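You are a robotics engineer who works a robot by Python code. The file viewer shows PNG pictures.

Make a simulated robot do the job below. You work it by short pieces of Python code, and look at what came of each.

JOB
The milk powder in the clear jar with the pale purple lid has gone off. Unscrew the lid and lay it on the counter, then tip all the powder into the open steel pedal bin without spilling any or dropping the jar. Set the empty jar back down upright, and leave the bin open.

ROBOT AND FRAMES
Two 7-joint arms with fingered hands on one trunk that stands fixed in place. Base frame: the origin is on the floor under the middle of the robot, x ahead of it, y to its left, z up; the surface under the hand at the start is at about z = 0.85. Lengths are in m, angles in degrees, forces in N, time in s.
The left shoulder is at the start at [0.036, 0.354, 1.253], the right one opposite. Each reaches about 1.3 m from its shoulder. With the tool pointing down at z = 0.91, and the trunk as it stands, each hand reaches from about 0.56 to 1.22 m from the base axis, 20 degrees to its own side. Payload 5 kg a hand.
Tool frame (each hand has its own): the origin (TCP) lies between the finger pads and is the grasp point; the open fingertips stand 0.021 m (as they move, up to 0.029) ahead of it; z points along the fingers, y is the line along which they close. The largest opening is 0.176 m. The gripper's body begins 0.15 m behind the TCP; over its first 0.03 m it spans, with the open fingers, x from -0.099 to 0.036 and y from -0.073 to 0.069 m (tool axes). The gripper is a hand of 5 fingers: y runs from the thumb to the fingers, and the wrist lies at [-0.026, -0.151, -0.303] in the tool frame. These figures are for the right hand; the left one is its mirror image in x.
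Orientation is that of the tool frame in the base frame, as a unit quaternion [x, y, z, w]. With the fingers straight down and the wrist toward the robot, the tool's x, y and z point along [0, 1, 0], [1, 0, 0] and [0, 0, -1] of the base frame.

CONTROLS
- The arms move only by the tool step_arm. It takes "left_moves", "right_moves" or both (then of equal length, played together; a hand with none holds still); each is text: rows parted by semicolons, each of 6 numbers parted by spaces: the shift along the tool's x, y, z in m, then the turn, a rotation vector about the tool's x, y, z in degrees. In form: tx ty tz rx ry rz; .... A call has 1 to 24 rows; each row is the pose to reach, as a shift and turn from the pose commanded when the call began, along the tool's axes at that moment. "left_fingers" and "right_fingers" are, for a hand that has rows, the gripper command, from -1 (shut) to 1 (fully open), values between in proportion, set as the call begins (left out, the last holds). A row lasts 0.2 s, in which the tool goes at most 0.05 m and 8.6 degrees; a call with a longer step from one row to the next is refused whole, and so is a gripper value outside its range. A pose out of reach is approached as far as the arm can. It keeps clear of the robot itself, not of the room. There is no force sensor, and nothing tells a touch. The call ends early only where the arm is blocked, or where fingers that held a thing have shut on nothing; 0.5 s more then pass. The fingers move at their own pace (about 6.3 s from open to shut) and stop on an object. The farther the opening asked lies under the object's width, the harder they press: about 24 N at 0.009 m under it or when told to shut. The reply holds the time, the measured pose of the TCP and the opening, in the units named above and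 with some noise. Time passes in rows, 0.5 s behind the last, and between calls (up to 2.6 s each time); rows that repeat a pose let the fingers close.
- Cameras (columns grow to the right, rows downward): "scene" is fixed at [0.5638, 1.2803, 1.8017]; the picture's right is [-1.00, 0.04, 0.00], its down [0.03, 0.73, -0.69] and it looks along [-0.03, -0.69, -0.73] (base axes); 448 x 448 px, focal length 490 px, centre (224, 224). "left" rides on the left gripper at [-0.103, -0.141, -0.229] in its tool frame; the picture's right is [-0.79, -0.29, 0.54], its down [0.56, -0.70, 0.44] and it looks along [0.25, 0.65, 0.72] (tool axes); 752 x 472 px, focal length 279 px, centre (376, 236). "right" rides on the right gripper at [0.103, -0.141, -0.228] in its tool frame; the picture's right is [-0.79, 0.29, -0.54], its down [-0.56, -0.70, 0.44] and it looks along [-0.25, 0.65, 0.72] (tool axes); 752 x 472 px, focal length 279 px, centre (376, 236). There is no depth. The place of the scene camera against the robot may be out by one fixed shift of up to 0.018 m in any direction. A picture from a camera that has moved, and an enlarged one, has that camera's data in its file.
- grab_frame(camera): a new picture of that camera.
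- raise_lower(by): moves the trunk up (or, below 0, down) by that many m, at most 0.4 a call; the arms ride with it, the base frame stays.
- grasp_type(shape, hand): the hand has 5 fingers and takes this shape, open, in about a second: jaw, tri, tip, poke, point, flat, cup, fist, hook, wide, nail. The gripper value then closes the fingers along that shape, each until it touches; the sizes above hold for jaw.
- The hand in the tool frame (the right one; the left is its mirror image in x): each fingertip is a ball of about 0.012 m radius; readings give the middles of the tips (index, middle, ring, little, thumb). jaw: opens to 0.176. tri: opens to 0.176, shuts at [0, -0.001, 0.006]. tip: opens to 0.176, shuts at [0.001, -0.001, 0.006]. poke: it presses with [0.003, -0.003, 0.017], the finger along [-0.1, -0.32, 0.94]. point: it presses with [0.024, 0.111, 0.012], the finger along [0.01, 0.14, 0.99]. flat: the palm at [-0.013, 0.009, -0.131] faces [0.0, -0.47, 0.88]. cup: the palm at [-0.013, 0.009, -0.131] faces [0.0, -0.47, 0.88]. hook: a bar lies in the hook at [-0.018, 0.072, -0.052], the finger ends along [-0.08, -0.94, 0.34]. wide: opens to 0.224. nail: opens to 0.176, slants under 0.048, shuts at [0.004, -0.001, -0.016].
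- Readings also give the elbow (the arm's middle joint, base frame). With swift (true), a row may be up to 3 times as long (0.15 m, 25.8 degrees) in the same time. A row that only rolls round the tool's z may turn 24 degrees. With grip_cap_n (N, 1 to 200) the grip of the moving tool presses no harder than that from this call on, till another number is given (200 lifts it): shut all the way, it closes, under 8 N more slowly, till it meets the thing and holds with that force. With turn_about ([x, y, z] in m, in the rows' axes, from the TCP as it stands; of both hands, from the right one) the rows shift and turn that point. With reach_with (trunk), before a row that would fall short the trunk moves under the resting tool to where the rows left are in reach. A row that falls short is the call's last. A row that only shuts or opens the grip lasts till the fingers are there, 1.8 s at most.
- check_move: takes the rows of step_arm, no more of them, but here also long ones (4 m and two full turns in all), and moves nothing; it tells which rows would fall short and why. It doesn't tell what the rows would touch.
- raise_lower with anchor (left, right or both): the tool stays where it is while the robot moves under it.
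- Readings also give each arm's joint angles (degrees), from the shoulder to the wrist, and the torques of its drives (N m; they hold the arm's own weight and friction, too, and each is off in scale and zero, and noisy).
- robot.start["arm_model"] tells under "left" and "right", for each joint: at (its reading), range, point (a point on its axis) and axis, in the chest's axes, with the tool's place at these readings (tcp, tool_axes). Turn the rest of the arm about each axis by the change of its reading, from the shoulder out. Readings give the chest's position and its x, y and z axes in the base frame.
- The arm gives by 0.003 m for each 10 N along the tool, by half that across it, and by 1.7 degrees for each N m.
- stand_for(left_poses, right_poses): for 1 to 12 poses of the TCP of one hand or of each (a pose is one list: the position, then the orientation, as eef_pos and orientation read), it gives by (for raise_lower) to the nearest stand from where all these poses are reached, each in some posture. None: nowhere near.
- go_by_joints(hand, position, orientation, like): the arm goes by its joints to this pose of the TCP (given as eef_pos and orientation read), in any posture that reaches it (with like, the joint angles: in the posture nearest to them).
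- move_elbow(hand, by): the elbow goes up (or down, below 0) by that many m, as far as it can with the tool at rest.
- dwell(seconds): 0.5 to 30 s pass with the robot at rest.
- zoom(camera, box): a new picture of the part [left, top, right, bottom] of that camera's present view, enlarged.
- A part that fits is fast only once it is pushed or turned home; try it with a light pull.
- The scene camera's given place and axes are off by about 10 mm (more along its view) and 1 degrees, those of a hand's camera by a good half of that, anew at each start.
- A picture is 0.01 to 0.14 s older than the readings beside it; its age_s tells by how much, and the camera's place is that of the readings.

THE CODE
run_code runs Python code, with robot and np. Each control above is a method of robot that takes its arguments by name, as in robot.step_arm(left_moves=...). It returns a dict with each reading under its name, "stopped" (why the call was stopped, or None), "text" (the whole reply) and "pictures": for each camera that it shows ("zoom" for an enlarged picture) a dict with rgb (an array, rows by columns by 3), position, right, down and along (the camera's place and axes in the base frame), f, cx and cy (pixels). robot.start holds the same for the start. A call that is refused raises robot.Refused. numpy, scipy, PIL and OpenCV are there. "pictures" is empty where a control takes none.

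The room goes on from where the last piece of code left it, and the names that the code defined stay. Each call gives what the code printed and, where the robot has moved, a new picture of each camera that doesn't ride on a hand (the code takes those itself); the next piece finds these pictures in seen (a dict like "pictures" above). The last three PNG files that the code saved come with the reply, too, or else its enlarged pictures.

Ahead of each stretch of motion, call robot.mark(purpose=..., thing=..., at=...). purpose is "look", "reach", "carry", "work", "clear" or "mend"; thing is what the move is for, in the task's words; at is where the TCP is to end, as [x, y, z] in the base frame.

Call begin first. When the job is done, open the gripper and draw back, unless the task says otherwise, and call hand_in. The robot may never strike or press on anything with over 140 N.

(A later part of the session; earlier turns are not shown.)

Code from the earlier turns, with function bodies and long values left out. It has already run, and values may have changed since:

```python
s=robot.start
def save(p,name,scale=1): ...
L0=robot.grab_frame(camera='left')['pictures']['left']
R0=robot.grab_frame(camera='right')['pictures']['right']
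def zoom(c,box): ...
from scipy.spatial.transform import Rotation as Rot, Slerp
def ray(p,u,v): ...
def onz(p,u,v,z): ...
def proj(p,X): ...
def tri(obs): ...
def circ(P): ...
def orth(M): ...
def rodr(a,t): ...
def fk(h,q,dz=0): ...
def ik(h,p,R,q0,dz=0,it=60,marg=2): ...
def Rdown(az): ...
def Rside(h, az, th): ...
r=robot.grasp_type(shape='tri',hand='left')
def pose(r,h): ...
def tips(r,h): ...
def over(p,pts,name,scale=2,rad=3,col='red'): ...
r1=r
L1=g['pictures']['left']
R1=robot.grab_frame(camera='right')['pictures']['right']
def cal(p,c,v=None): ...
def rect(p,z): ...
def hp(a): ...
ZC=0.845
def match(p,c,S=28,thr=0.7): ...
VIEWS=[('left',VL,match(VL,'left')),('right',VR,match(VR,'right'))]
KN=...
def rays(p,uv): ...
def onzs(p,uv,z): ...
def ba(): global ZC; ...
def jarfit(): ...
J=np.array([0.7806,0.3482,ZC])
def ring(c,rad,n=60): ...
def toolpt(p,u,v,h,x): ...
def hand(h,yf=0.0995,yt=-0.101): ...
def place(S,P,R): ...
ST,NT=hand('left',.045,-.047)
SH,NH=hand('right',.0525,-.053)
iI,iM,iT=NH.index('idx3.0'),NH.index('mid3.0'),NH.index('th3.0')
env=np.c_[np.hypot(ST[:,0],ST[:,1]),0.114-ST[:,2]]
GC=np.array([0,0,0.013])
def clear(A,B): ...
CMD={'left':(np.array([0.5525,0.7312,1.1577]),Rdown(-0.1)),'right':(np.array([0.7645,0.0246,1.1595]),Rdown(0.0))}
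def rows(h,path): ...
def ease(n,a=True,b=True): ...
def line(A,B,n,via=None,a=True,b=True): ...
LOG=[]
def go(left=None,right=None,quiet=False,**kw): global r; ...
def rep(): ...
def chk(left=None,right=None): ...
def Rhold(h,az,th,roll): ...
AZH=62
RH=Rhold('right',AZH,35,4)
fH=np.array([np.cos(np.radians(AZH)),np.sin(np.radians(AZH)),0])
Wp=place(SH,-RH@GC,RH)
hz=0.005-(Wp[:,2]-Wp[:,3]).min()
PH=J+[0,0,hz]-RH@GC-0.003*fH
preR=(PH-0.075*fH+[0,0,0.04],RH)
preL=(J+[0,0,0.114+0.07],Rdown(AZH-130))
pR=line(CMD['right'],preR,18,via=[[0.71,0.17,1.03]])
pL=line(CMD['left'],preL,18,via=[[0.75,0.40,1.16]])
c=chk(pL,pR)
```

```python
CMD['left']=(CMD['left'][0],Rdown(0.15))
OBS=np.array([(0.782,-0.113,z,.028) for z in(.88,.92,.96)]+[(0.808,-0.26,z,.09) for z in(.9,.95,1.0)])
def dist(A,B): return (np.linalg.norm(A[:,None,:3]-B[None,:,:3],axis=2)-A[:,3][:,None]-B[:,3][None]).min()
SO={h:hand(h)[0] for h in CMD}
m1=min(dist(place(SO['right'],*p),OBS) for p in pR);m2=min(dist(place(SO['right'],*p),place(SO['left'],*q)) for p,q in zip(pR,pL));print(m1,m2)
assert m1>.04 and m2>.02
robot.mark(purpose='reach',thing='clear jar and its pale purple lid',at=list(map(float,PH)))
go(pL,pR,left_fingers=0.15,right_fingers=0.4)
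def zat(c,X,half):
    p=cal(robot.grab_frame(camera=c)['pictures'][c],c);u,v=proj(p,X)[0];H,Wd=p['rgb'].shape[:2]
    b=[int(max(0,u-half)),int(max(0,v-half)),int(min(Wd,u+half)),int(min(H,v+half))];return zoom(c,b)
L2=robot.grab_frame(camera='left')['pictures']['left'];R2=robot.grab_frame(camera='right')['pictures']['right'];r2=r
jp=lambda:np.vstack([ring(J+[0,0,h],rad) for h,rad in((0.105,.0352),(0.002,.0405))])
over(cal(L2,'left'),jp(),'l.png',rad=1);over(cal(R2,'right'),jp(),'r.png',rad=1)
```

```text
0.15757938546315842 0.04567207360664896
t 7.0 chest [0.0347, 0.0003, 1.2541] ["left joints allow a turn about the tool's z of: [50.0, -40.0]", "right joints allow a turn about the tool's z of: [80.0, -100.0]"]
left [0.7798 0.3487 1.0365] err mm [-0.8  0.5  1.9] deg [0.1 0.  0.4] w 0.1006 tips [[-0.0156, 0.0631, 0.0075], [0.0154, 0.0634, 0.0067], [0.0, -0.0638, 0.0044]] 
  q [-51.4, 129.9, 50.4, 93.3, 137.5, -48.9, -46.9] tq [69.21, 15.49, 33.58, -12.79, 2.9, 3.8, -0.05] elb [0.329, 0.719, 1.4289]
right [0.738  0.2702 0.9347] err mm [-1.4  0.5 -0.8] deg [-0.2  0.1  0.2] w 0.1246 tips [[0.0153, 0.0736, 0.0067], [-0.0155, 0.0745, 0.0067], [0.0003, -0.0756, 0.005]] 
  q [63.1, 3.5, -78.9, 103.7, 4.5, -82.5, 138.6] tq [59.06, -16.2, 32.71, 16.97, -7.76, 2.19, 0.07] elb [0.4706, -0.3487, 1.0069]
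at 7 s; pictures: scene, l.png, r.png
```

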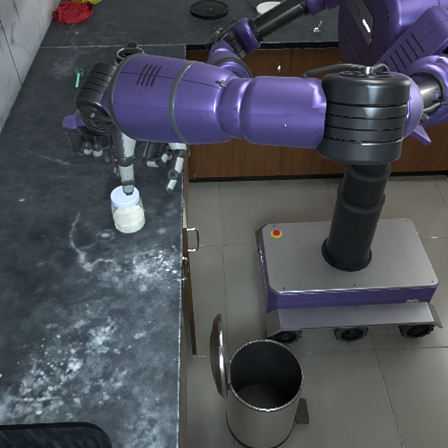

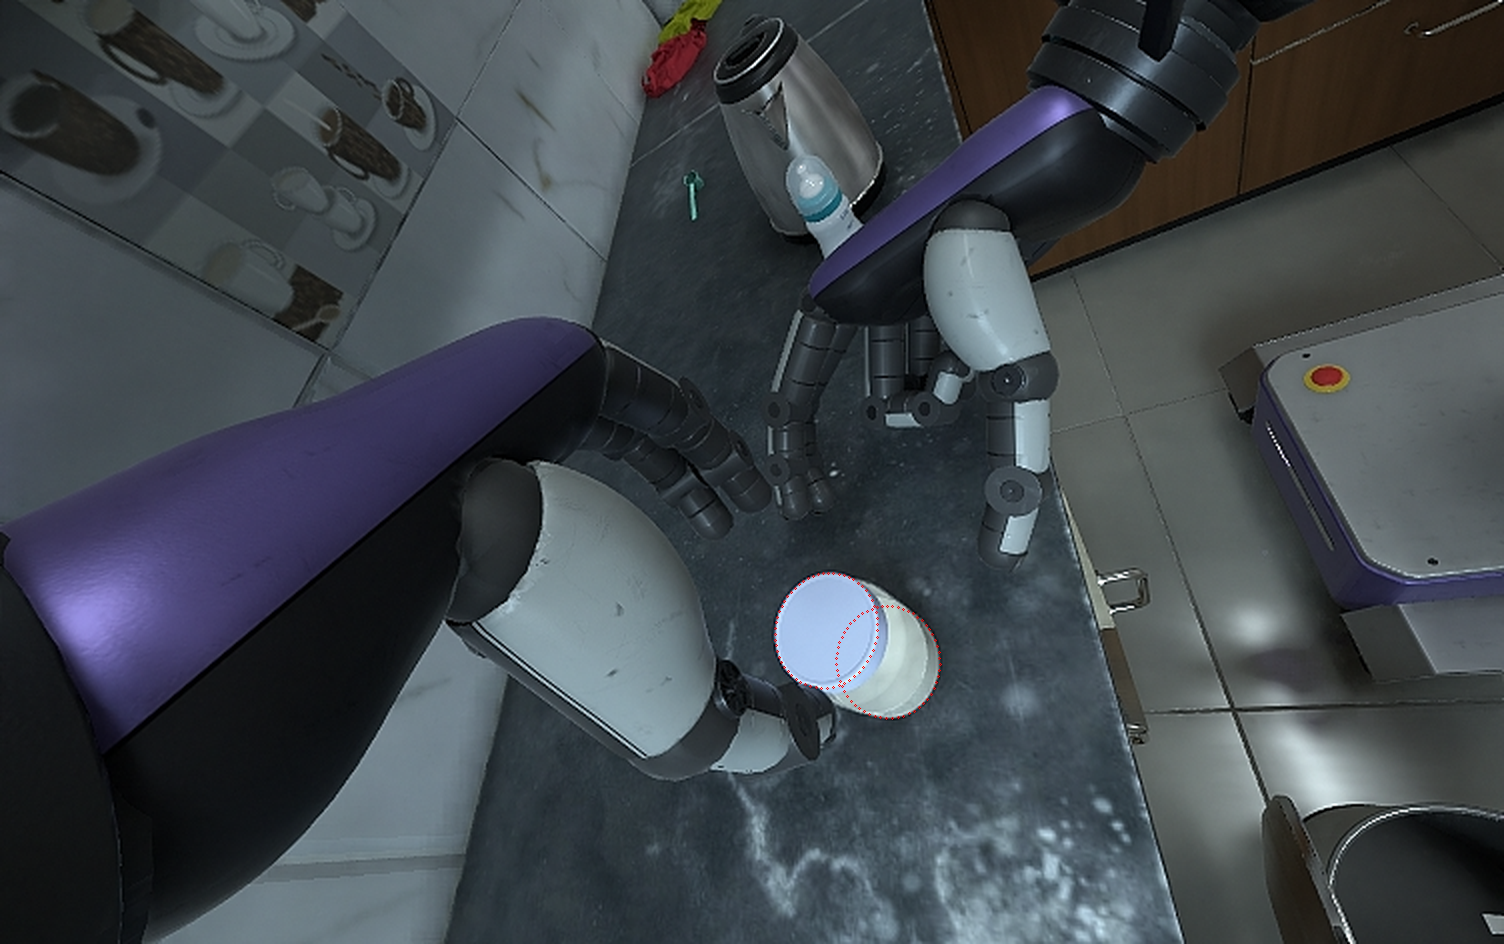

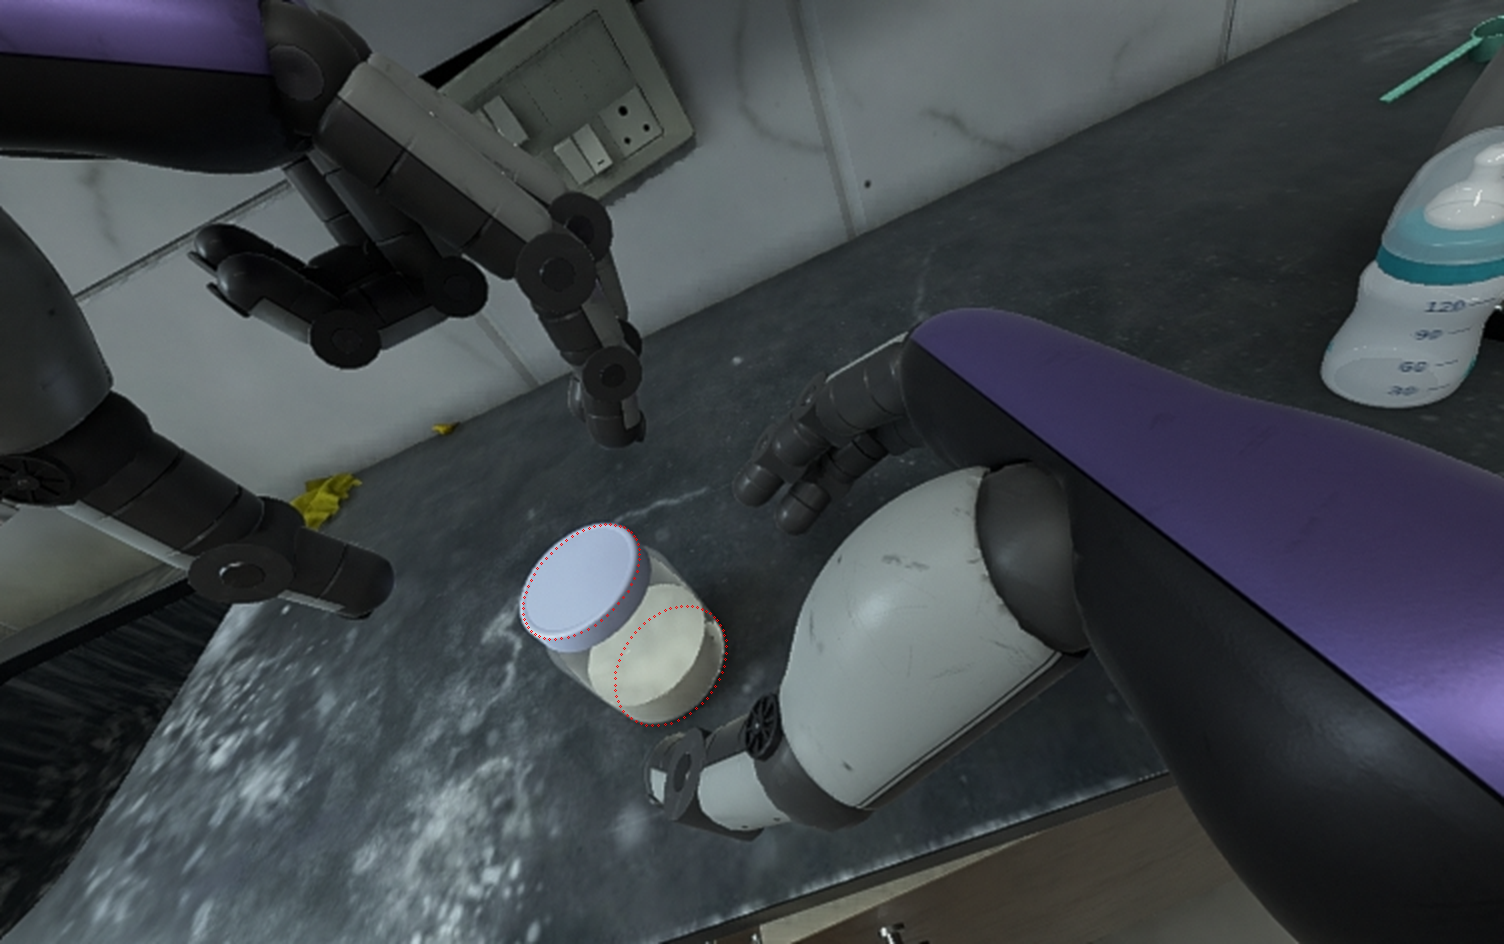

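```python
VIEWS+= [('left',L2,match(L2,'left',S=8)),('right',R2,match(R2,'right',S=8))]
TL2,TR2=tips(r2,'left'),tips(r2,'right')
KN+=[('right',R2,615,421,TL2[0],.0015),('right',R2,360,582,TL2[4],.0015),('left',L2,1002,546,TR2[4],.0015),('left',L2,793,500,TR2[0],.0015)]
ba();jarfit()
def tp(p,c,u,v,h,x,rr=None):
    P,R=pose(rr or r,h);o,d=ray(cal(p,c),u/2,v/2);o=R.T@(o-P);d=R.T@d;return o+d*(x-o[0])/d[0]
for n,u,v,x in(('idx MCP',300,70,-.034),('idx PIP',556,271,-.03),('idx DIP',612,375,-.028),('mid PIP',580,224,0.001),('mid DIP',618,342,0.002),('ring PIP',456,288,.034),('th IP',242,574,-.016),('th MCP',28,482,-.026)):
    print('L',n,tp(R2,'right',u,v,'left',x))
for n,u,v,x in(('idx PIP',775,409,.03),('idx DIP',776,469,.028),('th IP',1011,491,.016),('th MCP',1007,380,.026)):
    print('R',n,tp(L2,'left',u,v,'right',x))
chk(left=[(J+[0,0,0.108],Rdown(a)) for a in range(AZH-130,190,15)])
```

```text
left 130 median 0.00013
right 169 median 0.00021
left 27 median 0.00019
right 109 median 0.00015
kn left [ 0.0006 -0.0008];kn left [-0.     -0.0005];kn left [-0.0005 -0.003 ];kn right [ 0.0011 -0.0009];kn right [0.0003 0.0008];kn right [ 0.0011 -0.0017];kn scene [0.0015 0.0001];kn scene [-0.0006  0.0007];kn scene [-0.0004 -0.001 ];kn scene [-0.0022  0.0001];kn scene [ 0.0002 -0.0008];kn scene [0.0018 0.0001];kn right [0.0007 0.0005];kn right [-0.002  -0.0011];kn left [-0.0008  0.0001];kn left [0.0015 0.0037];free [0.7789 0.349  0.9581] [0.0006, 0.0004, 0.0006]
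free [0.5485 0.5861 0.592 ] [0.0009, 0.0009]
{'scene': array([-0.003 , -0.0021, -0.012 ,  0.0078,  0.0041,  0.0047]), 'left': array([ 0.0009, -0.0039, -0.0074, -0.0049, -0.004 ,  0.003 ]), 'right': array([ 0.0039, -0.0055,  0.0091,  0.0016, -0.0031,  0.0086])} ZC 0.8506572683827067 0.0009491670922174353
base (array([0.7806, 0.348 ]), np.float64(0.0401), np.float64(0.0004)) (array([0.7812, 0.3487]), np.float64(0.0405), np.float64(0.0002)) (array([0.7809, 0.3489]), np.float64(0.0403), np.float64(0.0001))
lid 0.9536572683827067 (array([0.7808, 0.3445]), np.float64(0.0353), np.float64(0.0004)) (array([0.7834, 0.3474]), np.float64(0.0354), np.float64(0.0004)) (array([0.7813, 0.3502]), np.float64(0.0356), np.float64(0.0005))
lid 0.9576572683827067 (array([0.7798, 0.3489]), np.float64(0.0351), np.float64(0.0004)) (array([0.78  , 0.3499]), np.float64(0.0351), np.float64(0.0004)) (array([0.7799, 0.3481]), np.float64(0.0352), np.float64(0.0005))
L idx MCP [-0.034   0.0496 -0.1362]
L idx PIP [-0.03    0.0761 -0.0632]
L idx DIP [-0.028   0.072  -0.0182]
L mid PIP [ 0.001   0.0982 -0.0645]
L mid DIP [ 0.002   0.0857 -0.0151]
L ring PIP [ 0.034   0.0442 -0.0615]
L th IP [-0.016  -0.0759 -0.0312]
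L th MCP [-0.026  -0.0769 -0.0898]
R idx PIP [ 0.03    0.0813 -0.0665]
R idx DIP [ 0.028   0.0818 -0.0217]
R th IP [ 0.016  -0.0844 -0.0327]
R th MCP [ 0.026  -0.0808 -0.0925]
left hand would fall short: row 11, 12, 13, 14, 15, 16, 17, 18 (row 11: joint 1, 2 at its end (1 is at the shoulder); short by 0.002 m and 16.0 degrees; another posture of the arm reaches the last pose; with reach_with the robot looks for a place from which the rows are in reach)
left fingertips at the last pose, as now bent (base frame): [[0.714, 0.357, 0.952], [0.718, 0.328, 0.952], [0.796, 0.309, 1.056], [0.801, 0.288, 1.067], [0.842, 0.358, 0.954]]
at 7 s; pictures: scene
```

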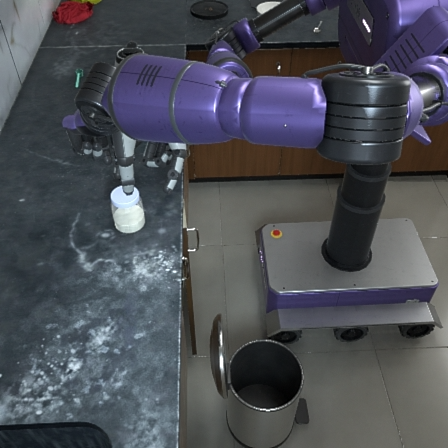

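```python
J=np.array([0.7803,0.3487,ZC])
def hand(h,yf=0.0995,yt=-0.101):
    def I(y,a,b,c): return [np.interp(y,[.045,.063,.1],[a[i],b[i],c[i]]) for i in range(2)]
    ch={'idx':[(.02,.05,-.138,.018),(.016,*I(yf,(.072,-.061),(.076,-.063),(.077,-.065)),.017),(.016,*I(yf,(.06,-.016),(.072,-.018),(.09,-.022)),.015),(.0155,yf,.007,.012)],
    'mid':[(-.018,.056,-.137,.018),(-.016,*I(yf,(.089,-.06),(.098,-.0645),(.11,-.072)),.017),(-.016,*I(yf,(.071,-.012),(.086,-.015),(.112,-.022)),.015),(-.0155,yf,.0067,.012)],
    'th':[(0,-.05,-.152,.03),(.004,-.076,-.09,.023),(0,*I(-yt,(-.065,-.029),(-.076,-.031),(-.0925,-.033)),.018),(0,yt,.0047,.012)],
    'ring':[(-.05,.048,-.14,.018),(-.048,.043,-.063,.017),(-.046,-.003,-.068,.015),(-.043,-.013,-.097,.012)],
    'lit':[(-.08,.032,-.145,.02),(-.075,.03,-.075,.0195),(-.07,-.003,-.078,.017),(-.064,-.015,-.1,.012)],
    'p1':[(.015,.04,-.155,.025),(.005,-.08,-.23,.04)],'p2':[(-.03,.04,-.155,.025),(-.026,-.08,-.23,.05)],'p3':[(-.078,.025,-.155,.023),(-.06,-.06,-.21,.033)],
    'wr':[(-.026,-.1,-.24,.052),(-.026,-.151,-.303,.06)],'cam':[(.103,-.141,-.228,.025),(.05,-.13,-.25,.025)]}
    S=[];N=[]
    for n,P in ch.items():
        P=np.array(P)
        for i in range(len(P)-1):
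            for t in np.linspace(0,1,6):S.append(P[i]*(1-t)+P[i+1]*t);N.append(f'{n}{i+t:.1f}')
    S=np.array(S)
    if h=='left':S[:,0]*=-1
    return S,N
ST,NT=hand('left',.045,-.047);SH,NH=hand('right',.0525,-.053);GC=np.array([0,0,.006])
for th,roll in((32,2),(35,2),(35,4)):
    R=Rhold('right',AZH,th,roll);Wp=place(SH,-R@GC-0.003*fH,R)
    hz=0.005-(Wp[:,2]-Wp[:,3]).min();Wp[:,2]+=hz
    print(th,roll,hz,Wp[[iI,iM,iT],2])
    for az in range(-130,150,10):
        c=clear(Wp,place(ST,np.array([0,0,.107]),Rdown(az)));print(az,round(c[0]*1000),c[1],c[2],end=' | ')
    print()
c=chk(left=[(J+[0,0,0.107],Rdown(a)) for a in range(-70,-180,-5)])
c=chk(left=[(J+[0,0,0.107],Rdown(a)) for a in [-70,-50,-30,-10,10,30]+list(range(40,110,5))])
```

```text
32 2 0.04621453392324031 [0.057  0.0309 0.0488]
-130 17 p10.2 mid1.0 | -120 14 p10.2 mid1.0 | -110 8 idx0.4 mid1.8 | -100 1 idx0.6 mid2.0 | -90 -2 idx0.6 mid2.0 | -80 -3 idx0.8 mid2.0 | -70 1 idx1.0 mid2.0 | -60 5 idx1.4 mid2.4 | -50 8 idx0.8 idx2.0 | -40 8 idx1.4 idx2.6 | -30 7 idx1.6 idx3.0 | -20 8 idx1.8 idx3.0 | -10 11 idx2.0 idx3.0 | 0 14 th1.8 th3.0 | 10 13 th1.6 th2.8 | 20 14 th1.2 th2.2 | 30 15 th0.8 th2.0 | 40 18 th0.6 th2.0 | 50 23 th0.6 th2.0 | 60 30 p10.2 th1.4 | 70 25 idx0.4 th2.0 | 80 16 idx0.4 th2.0 | 90 11 idx0.4 th2.0 | 100 8 idx0.6 th2.0 | 110 9 idx0.8 th2.2 | 120 10 idx1.4 th2.8 | 130 9 idx1.6 th3.0 | 140 10 idx1.8 th3.0 | 
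35 2 0.04051457347003536 [0.0508 0.0256 0.0431]
-130 11 p10.2 mid1.0 | -120 8 p10.2 mid1.0 | -110 6 idx0.2 mid1.6 | -100 -1 idx0.4 mid1.8 | -90 -4 idx0.6 mid2.0 | -80 -3 idx0.8 mid2.0 | -70 1 idx0.8 mid2.0 | -60 7 idx1.2 mid2.2 | -50 8 idx0.8 idx2.0 | -40 10 idx1.4 idx2.8 | -30 9 idx1.6 idx3.0 | -20 11 idx1.6 idx3.0 | -10 14 idx1.8 idx3.0 | 0 15 th1.6 th2.8 | 10 14 th1.4 th2.6 | 20 13 th0.8 th2.0 | 30 13 th0.8 th2.0 | 40 15 th0.6 th2.0 | 50 21 th0.4 th2.0 | 60 25 p10.2 th1.4 | 70 23 p10.0 th1.6 | 80 15 idx0.4 th2.0 | 90 9 idx0.4 th2.0 | 100 8 idx0.6 th2.0 | 110 8 idx0.6 th2.0 | 120 11 idx0.8 th2.4 | 130 11 idx1.6 th3.0 | 140 13 idx1.6 th3.0 | 
35 4 0.04153292367191377 [0.05   0.0248 0.046 ]
-130 13 p10.2 mid1.0 | -120 9 p10.2 mid1.0 | -110 9 p10.0 mid1.2 | -100 2 idx0.4 mid1.8 | -90 -2 idx0.6 mid2.0 | -80 -1 idx0.8 mid2.0 | -70 2 idx0.8 mid2.0 | -60 9 idx1.2 mid2.2 | -50 10 idx0.8 idx2.0 | -40 12 idx1.4 idx2.8 | -30 11 idx1.6 idx3.0 | -20 13 idx1.6 idx3.0 | -10 15 th1.8 th3.0 | 0 12 th1.6 th2.8 | 10 11 th1.4 th2.6 | 20 10 th0.8 th2.0 | 30 10 th0.8 th2.0 | 40 12 th0.6 th2.0 | 50 18 th0.6 th2.0 | 60 25 th0.4 th2.0 | 70 24 p10.2 th1.4 | 80 18 idx0.4 th2.0 | 90 12 idx0.4 th2.0 | 100 10 idx0.4 th2.0 | 110 10 idx0.6 th2.0 | 120 13 idx0.8 th2.4 | 130 13 idx1.6 th3.0 | 140 14 idx1.6 th3.0 | 
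left hand would fall short: row 13, 14, 15, 16, 17, 18, 19, 20, 21, 22 (row 13: joint 1, 2 at its end (1 is at the shoulder); short by 0.002 m and 7.0 degrees; another posture of the arm reaches the last pose; with reach_with the robot looks for a place from which the rows are in reach)
left fingertips at the last pose, as now bent (base frame): [[0.714, 0.36, 0.951], [0.717, 0.33, 0.951], [0.794, 0.309, 1.055], [0.798, 0.288, 1.066], [0.842, 0.357, 0.953]]
left hand would fall short: row 14, 15, 16, 17, 18, 19, 20 (row 14: joint 1, 2 at its end (1 is at the shoulder); short by 0.003 m and 7.0 degrees; another posture of the arm reaches the last pose; with reach_with the robot looks for a place from which the rows are in reach)
left fingertips at the last pose, as now bent (base frame): [[0.777, 0.416, 0.951], [0.748, 0.408, 0.951], [0.74, 0.328, 1.055], [0.721, 0.32, 1.066], [0.795, 0.289, 0.953]]
at 7 s; pictures: scene
```

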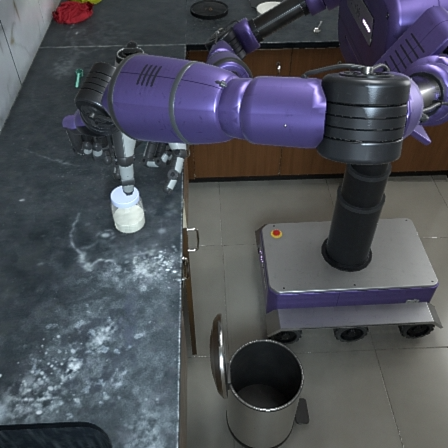

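```python
MS={'left':[(L0,s),(L1,r1),(L2,r2)],'right':[(R0,s),(R1,r1),(R2,r2)]}
def campose(h,add=True):
    p=robot.grab_frame(camera=h)['pictures'][h]
    if add and MS[h][-1][1] is not r: MS[h].append((p,r))
    ts=[];Rs=[]
    for q,rr in MS[h]:
        P,R=pose(rr,h);M=orth(np.c_[q['right'],q['down'],q['along']]);ts.append(M.T@(P-q['position']));Rs.append(M.T@R)
    M=orth(np.c_[p['right'],p['down'],p['along']]);return p['position']+M@np.mean(ts,0),M@orth(np.mean(Rs,0))
def err(h):
    P,R=campose(h);print(h,'cam-based err mm',((P-CMD[h][0])*1000).round(1),'deg',np.degrees(Rot.from_matrix(R@CMD[h][1].T).as_rotvec()).round(2));return P,R
for h in CMD:
    P,R=err(h);CMD[h]=(CMD[h][0]+0.7*(P-CMD[h][0]),CMD[h][1])
AZH=56;fH=np.array([np.cos(np.radians(AZH)),np.sin(np.radians(AZH)),0]);RH=Rhold('right',AZH,33,4)
Wp=place(SH,-RH@GC,RH);hz=0.006-(Wp[:,2]-Wp[:,3]).min();print(hz)
PH=J+[0,0,hz]-RH@GC-0.001*fH
ZL_=0.1055
pR=line(CMD['right'],(PH,RH),8,via=[PH-0.03*fH+[0,0,.008]]);pL=line(CMD['left'],(J+[0,0,ZL_],Rdown(-68)),8)
c=chk(pL,pR);assert 'every row' in c['text']
robot.mark(purpose='reach',thing='clear jar and its pale purple lid',at=list(map(float,PH)))
go(pL,pR,left_fingers=0.02,right_fingers=0.2)
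for h in CMD: err(h)
A=zat('left',J+[0,0,.07],100);B=zat('right',J+[0,0,.07],100);C=zat('scene',J+[0,0,.06],50)
over(cal(A,'left'),jp(),'l.png',rad=1);over(cal(B,'right'),jp(),'r.png',rad=1);over(cal(C,'scene'),jp(),'s.png',rad=1)
```

```text
left cam-based err mm [-1.3  0.9  1.3] deg [ 0.1  -0.02  0.27]
right cam-based err mm [-0.2  0.2 -0.4] deg [-0.14 -0.04  0.22]
0.04633146679918999
every row is in reach
left fingertips at the last pose, as now bent (base frame): [[0.789, 0.286, 0.949], [0.817, 0.297, 0.948], [0.815, 0.377, 1.053], [0.834, 0.387, 1.064], [0.755, 0.409, 0.951]]
right fingertips at the last pose, as now bent (base frame): [[0.845, 0.313, 0.905], [0.835, 0.301, 0.88], [0.707, 0.264, 0.918], [0.695, 0.248, 0.908], [0.715, 0.389, 0.904]]
t 9.0 chest [0.035, 0.0001, 1.2541] ["left joints allow a turn about the tool's z of: [50.0, -30.0]", "right joints allow a turn about the tool's z of: [60.0, -220.0]"]
left [0.7785 0.3495 0.9533] err mm [-1.8  0.8 -2.9] deg [0.2 0.2 0.4] w 0.0896 tips [[-0.0148, 0.057, 0.007], [0.0158, 0.058, 0.0073], [0.0001, -0.059, 0.0054]] 
  q [-57.2, 129.7, 49.3, 94.2, 135.9, -43.1, -49.2] tq [68.76, 11.07, 31.57, -12.06, 2.98, 3.63, 0.12] elb [0.3455, 0.7224, 1.3981]
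right [0.7754 0.3441 0.9011] err mm [-1.7  0.5  0.9] deg [-0.1  0.1 -0.2] w 0.1046 tips [[0.0149, 0.0648, 0.0072], [-0.0147, 0.0647, 0.0075], [-0.0003, -0.0663, 0.0054]] 
  q [64.1, -6.9, -83.2, 87.6, -0.1, -80.8, 147.6] tq [58.79, -19.9, 30.97, 16.64, -8.18, 1.35, 0.15] elb [0.4669, -0.2565, 1.0133]
left cam-based err mm [-2.1  1.4 -1.3] deg [0.11 0.1  0.3 ]
right cam-based err mm [-1.6  0.5 -0.4] deg [-0.05  0.14 -0.1 ]
at 9 s; pictures: scene, l.png, r.png, s.png
```

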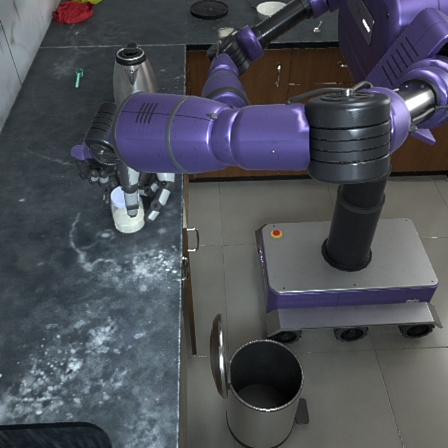

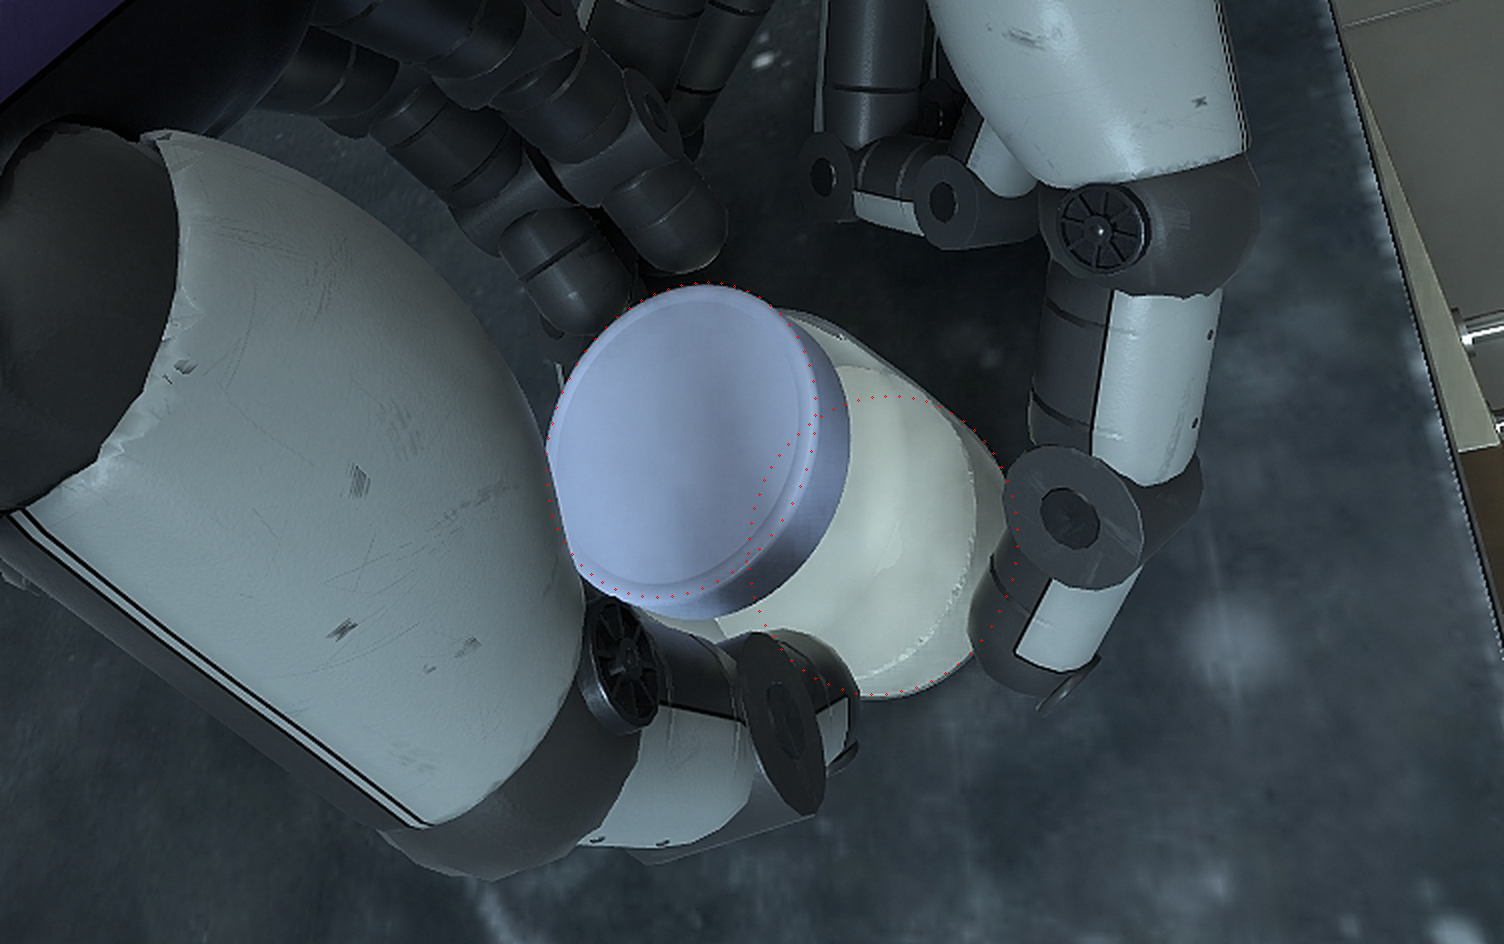

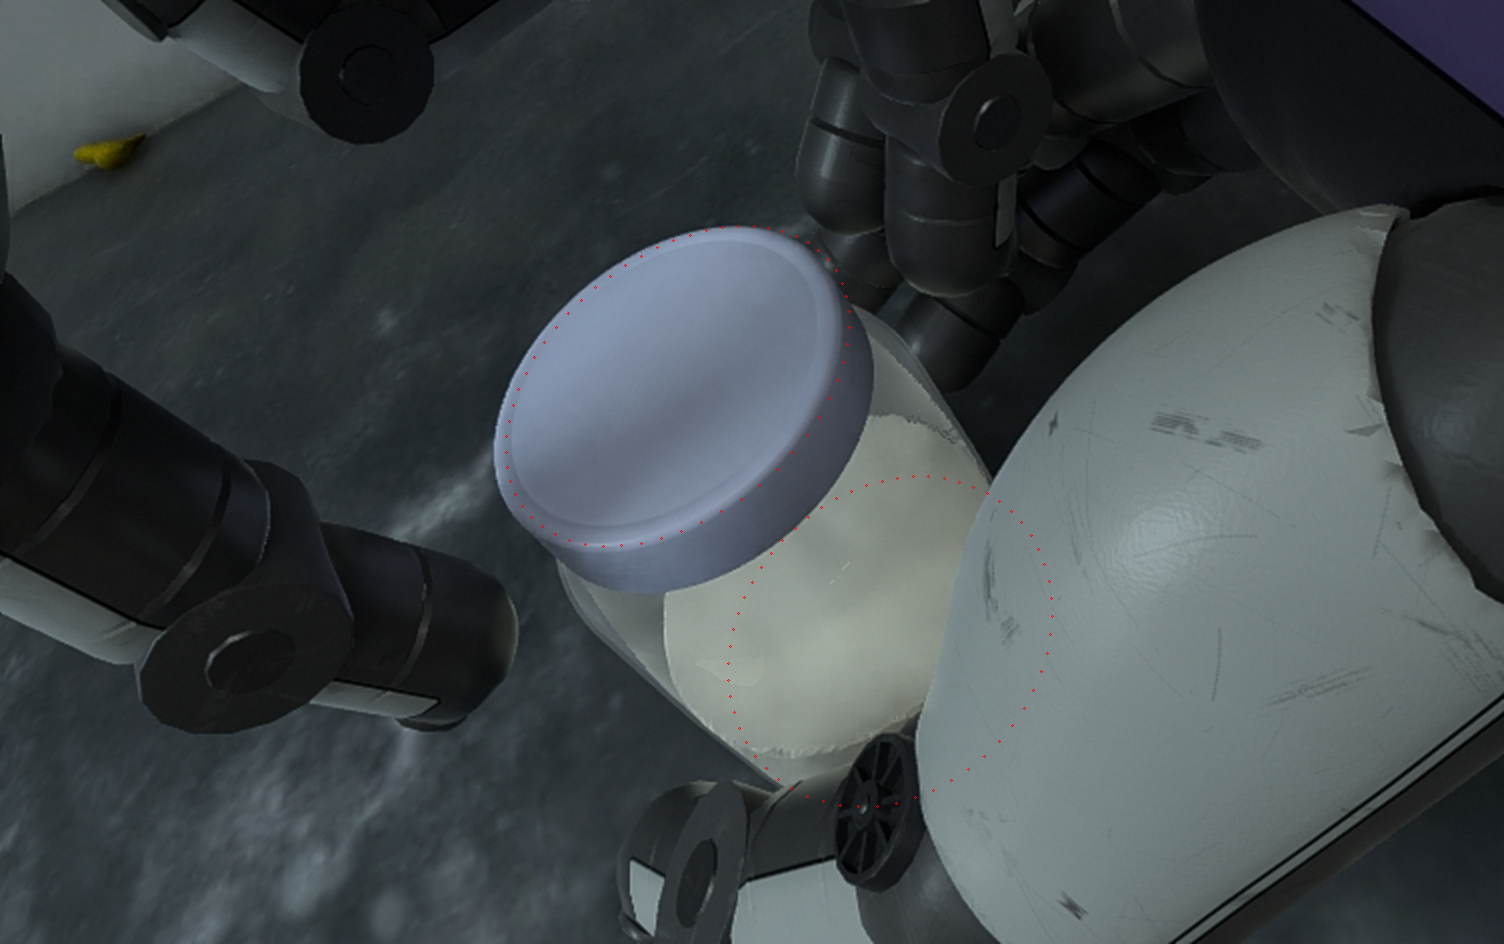

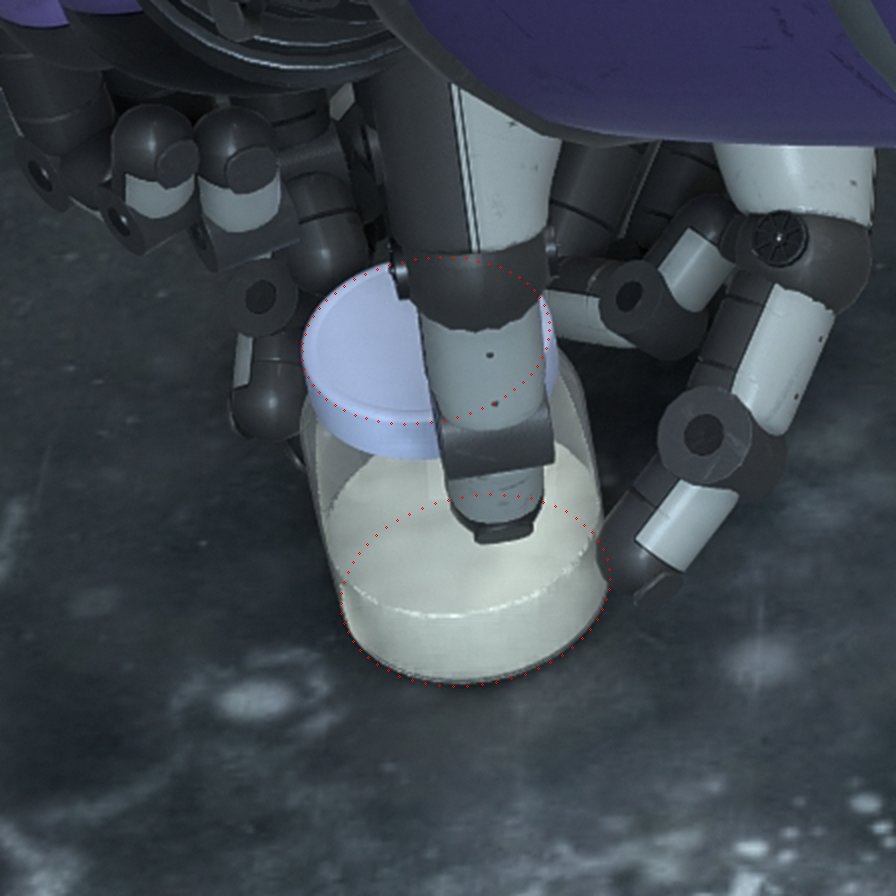

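```python
lidA=[(548,450),(570,378),(620,312),(700,284),(765,300),(575,570),(612,597)]
lidB=[(494,440),(510,370),(560,305),(640,251),(730,226),(790,238)]
for z in(.955,.957):print(circ([onz(cal(A,'left'),u/2,v/2,z) for u,v in lidA]),circ([onz(cal(B,'right'),u/2,v/2,z) for u,v in lidB]))
CMD['left']=(CMD['left'][0]+np.array([-.0016,.0007,-.0013]),CMD['left'][1]);CMD['right']=(CMD['right'][0]+np.array([-.0013,0,0]),CMD['right'][1])
robot.mark(purpose='reach',thing='clear jar',at=list(map(float,PH)))
go([(J+[0,0,ZL_],Rdown(-68))]*2,[(PH,RH)]*2,right_fingers=-1)
robot.mark(purpose='reach',thing='pale purple lid',at=list(map(float,CMD['left'][0])))
go([CMD['left']],left_fingers=-1)
for h in CMD: err(h)
def look3(hl=100):
    global A,B,C
    A=zat('left',J+[0,0,.07],hl);B=zat('right',J+[0,0,.07],100);C=zat('scene',J+[0,0,.06],50)
    over(cal(A,'left'),jp(),'l.png',rad=1);over(cal(B,'right'),jp(),'r.png',rad=1);over(cal(C,'scene'),jp(),'s.png',rad=1)
look3();B_0=B;A_0=A
for h in CMD: T=tips(r,h)[[0,1,4]]-J;print(h,np.c_[np.hypot(T[:,0],T[:,1]),np.degrees(np.arctan2(T[:,1],T[:,0])),T[:,2]])
```

```text
(array([0.7804, 0.3494]), np.float64(0.0362), np.float64(0.001)) (array([0.7835, 0.3518]), np.float64(0.0355), np.float64(0.0007))
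(array([0.7791, 0.3502]), np.float64(0.0359), np.float64(0.001)) (array([0.7813, 0.3511]), np.float64(0.0351), np.float64(0.0007))
t 9.9 chest [0.035, 0.0005, 1.2541] ["left joints allow a turn about the tool's z of: [50.0, -30.0]", "right joints allow a turn about the tool's z of: [60.0, -220.0]"]
left [0.7813 0.3499 0.9566] err mm [1.  1.2 0.4] deg [0.2 0.2 0.3] w 0.0896 tips [[-0.0148, 0.057, 0.007], [0.0161, 0.0573, 0.006], [0.0001, -0.059, 0.0054]] 
  q [-57.2, 129.8, 49.5, 93.9, 136.0, -43.3, -49.3] tq [70.92, 12.26, 31.38, -12.11, 2.74, 3.59, -0.33] elb [0.344, 0.7201, 1.3986]
right [0.7762 0.3436 0.9003] err mm [-0.9  0.   0.1] deg [ 0.   0.2 -0.2] w 0.0851 tips [[0.0146, 0.0527, 0.0076], [-0.0149, 0.0529, 0.007], [-0.0002, -0.0573, 0.0053]] 
  q [64.1, -6.9, -83.2, 87.4, -0.1, -80.8, 147.5] tq [57.9, -20.55, 30.42, 17.86, -8.18, 1.51, 0.06] elb [0.4669, -0.2565, 1.0133]
t 12.1 chest [0.035, 0.0003, 1.2541] ["left joints allow a turn about the tool's z of: [50.0, -30.0]"]
left [0.7816 0.3498 0.9567] err mm [1.3 1.1 0.5] deg [0.2 0.2 0.4] w 0.0609 tips [[-0.0158, 0.0419, 0.0071], [0.0153, 0.0414, 0.0068], [0.0004, -0.0473, 0.0052]] 
  q [-57.2, 129.9, 49.5, 93.9, 136.0, -43.3, -49.3] tq [67.97, 11.13, 32.89, -11.42, 3.06, 3.48, -0.26] elb [0.344, 0.7201, 1.3986]
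right [0.7767 0.3433 0.9003] err mm [-0.4 -0.3  0.1] deg [-0.   0.  -0.2] w 0.0722 tips [[0.0153, 0.0482, 0.0071], [-0.0158, 0.0485, 0.0062], [-0.0003, -0.0517, 0.0047]] 
  q [64.1, -6.9, -83.2, 87.4, -0.1, -80.7, 147.5] tq [58.84, -20.26, 30.76, 17.93, -8.13, 1.36, 0.1] elb [0.4691, -0.2601, 1.018]
left cam-based err mm [1.3 1.6 0.1] deg [0.15 0.17 0.33]
right cam-based err mm [ 1.5  0.8 -0.3] deg [-0.02  0.11 -0.23]
left [[  0.0437 -86.5665   0.0988]
 [  0.0442 -45.1358   0.099 ]
 [  0.0479 109.9613   0.101 ]]
right [[  0.0494 -25.1467   0.0552]
 [  0.0483 -46.0582   0.0297]
 [  0.0518 148.7687   0.0504]]
at 12 s; pictures: scene, l.png, r.png, s.png
```

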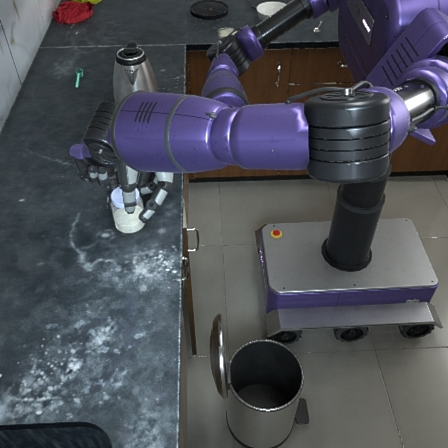

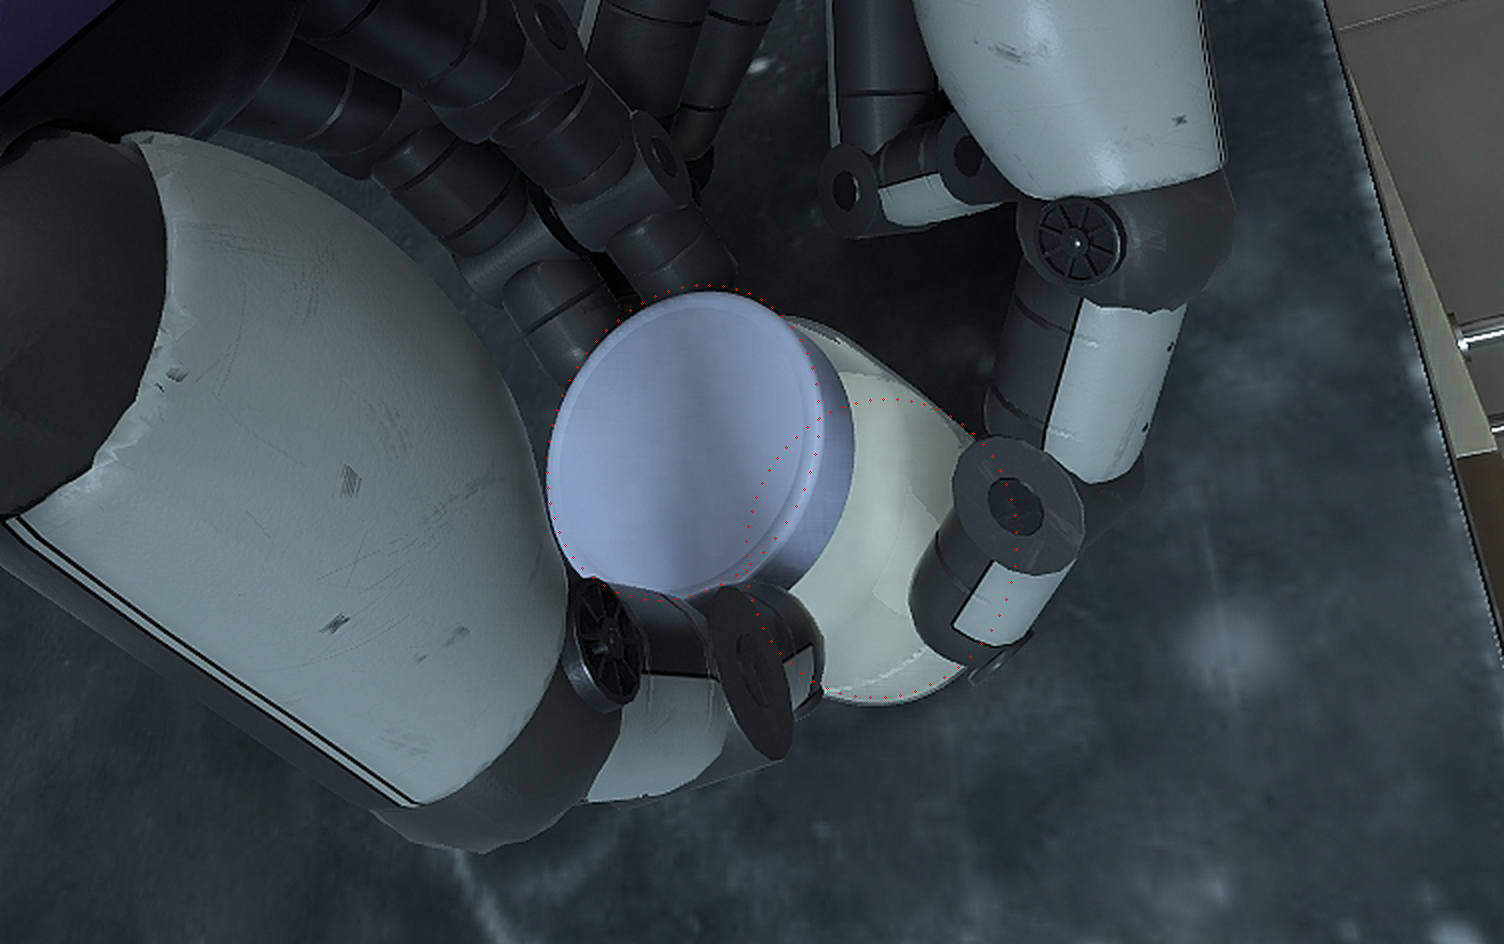

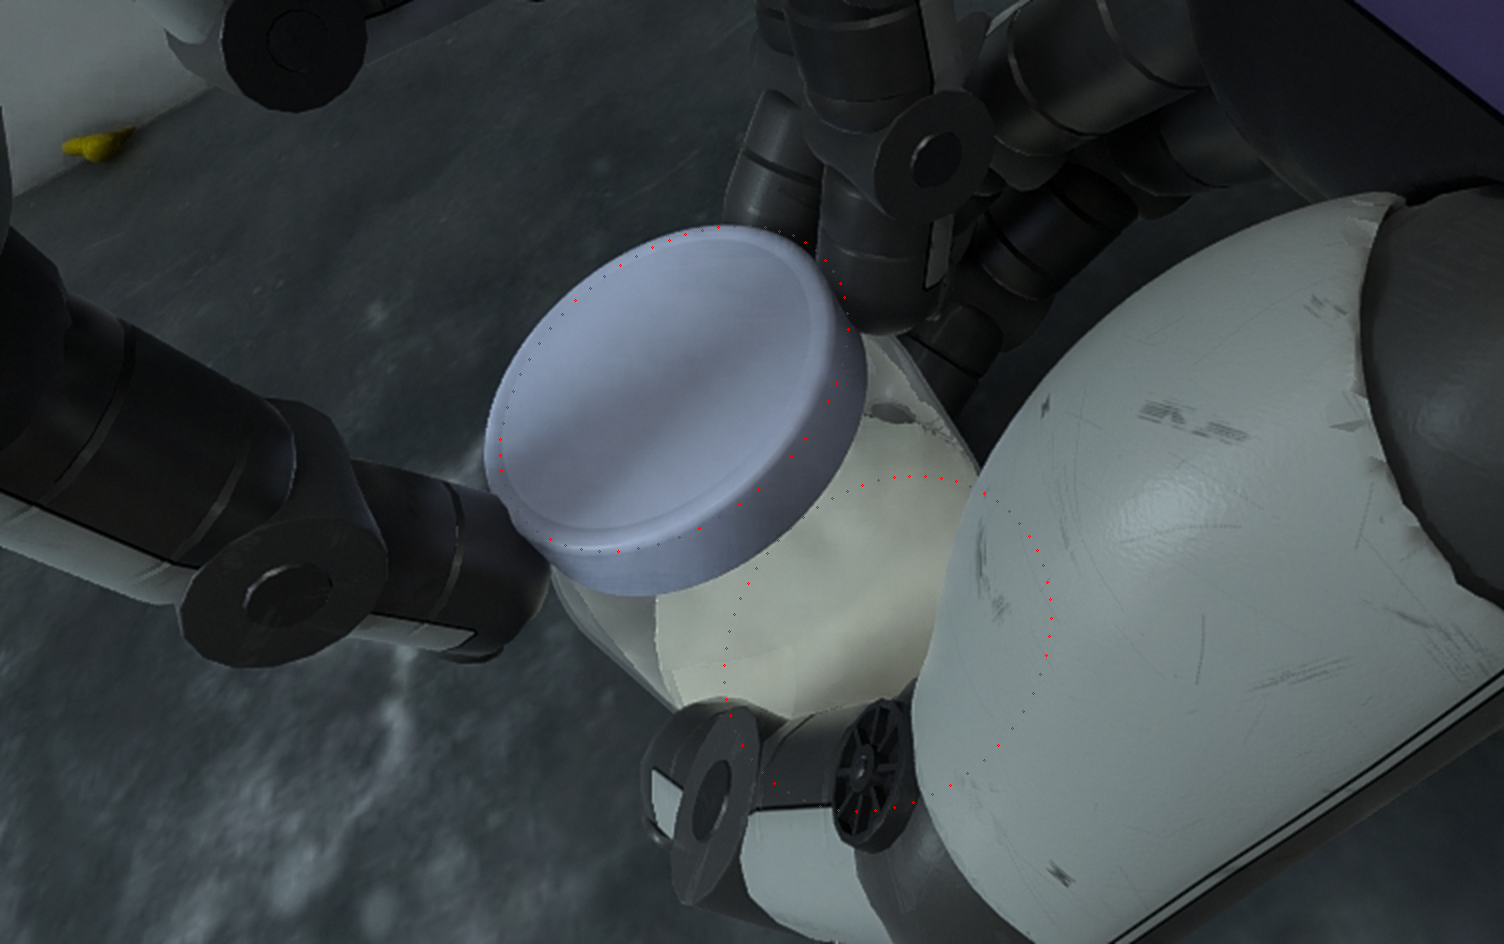

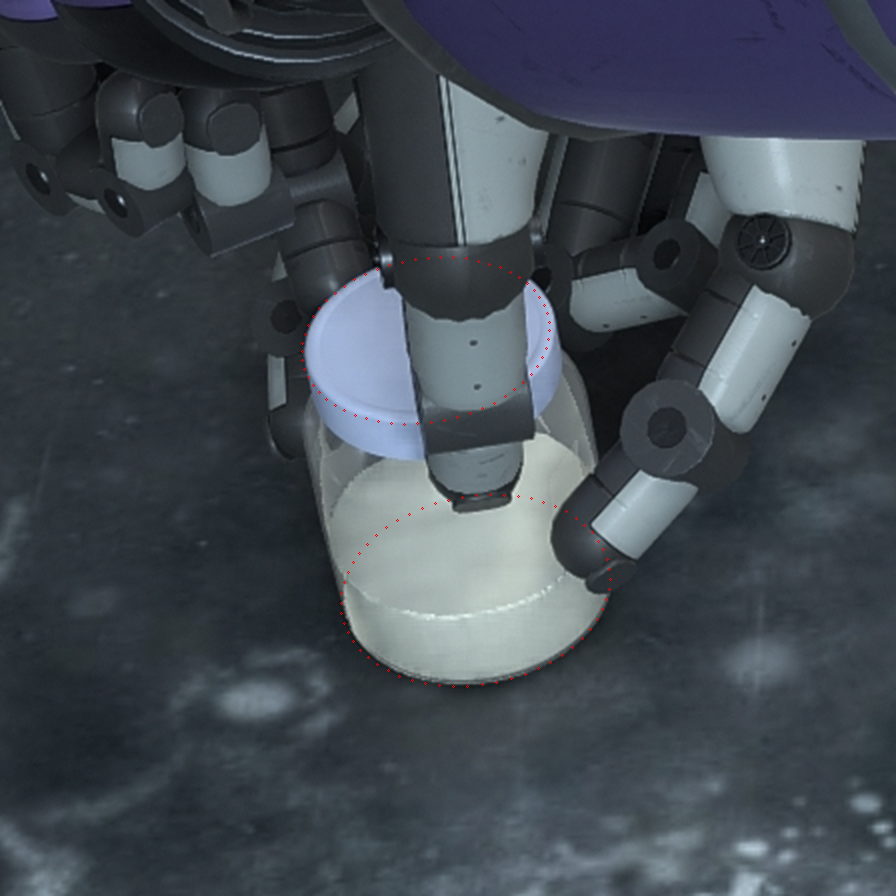

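```python
OFF=np.array([0,-0.001,0])
def twist(a0,a1,n,dz=0,a=True,b=True):
    c=CMD['left'][0]+CMD['left'][1]@OFF
    return [(c-Rdown(a0+(a1-a0)*t)@OFF+[0,0,dz*t],Rdown(a0+(a1-a0)*t)) for t in ease(n,a,b)]
p=twist(-68,66,21,0.0012);c=chk(p);assert 'every row' in c['text']
robot.mark(purpose='work',thing='pale purple lid',at=list(map(float,p[-1][0])))
go(p)
for h in CMD: err(h)
look3()
```

```text
every row is in reach
left fingertips at the last pose, as now bent (base frame): [[0.813, 0.383, 0.951], [0.784, 0.395, 0.951], [0.737, 0.358, 1.065], [0.719, 0.366, 1.075], [0.762, 0.308, 0.953]]
t 17.1 chest [0.0339, -0.0002, 1.2531] ["left joints allow a turn about the tool's z of: [180.0, 0.0]"]
left [0.7794 0.3537 0.9576] err mm [-0.9  3.2  0.2] deg [-0.2 -0.2 -0.2] w 0.0608 tips [[-0.0158, 0.0419, 0.0071], [0.0172, 0.0409, 0.0071], [-0.0004, -0.0473, 0.005]] 
  q [-65.2, 145.6, 64.4, 103.8, 75.5, -97.4, 131.8] tq [72.32, 3.62, 28.43, -8.63, -3.21, -2.36, 0.01] elb [0.4436, 0.608, 1.3946]
right [0.7759 0.3432 0.9002] err mm [-1.2 -0.4 -0. ] deg [-0.1  0.1 -0.1] w 0.0716 tips [[0.0153, 0.0482, 0.0071], [-0.0149, 0.0481, 0.0069], [0.0011, -0.051, 0.0052]] 
  q [64.2, -6.9, -83.1, 87.5, 0.0, -80.8, 147.3] tq [58.97, -21.5, 29.46, 17.59, -7.66, 1.49, 0.06] elb [0.4669, -0.2587, 1.017]
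left cam-based err mm [ 0.5  2.2 -0.6] deg [-0.11 -0.23 -0.22]
right cam-based err mm [ 1.   0.3 -0. ] deg [-0.1   0.13 -0.12]
at 17 s; pictures: scene, l.png, r.png, s.png
```

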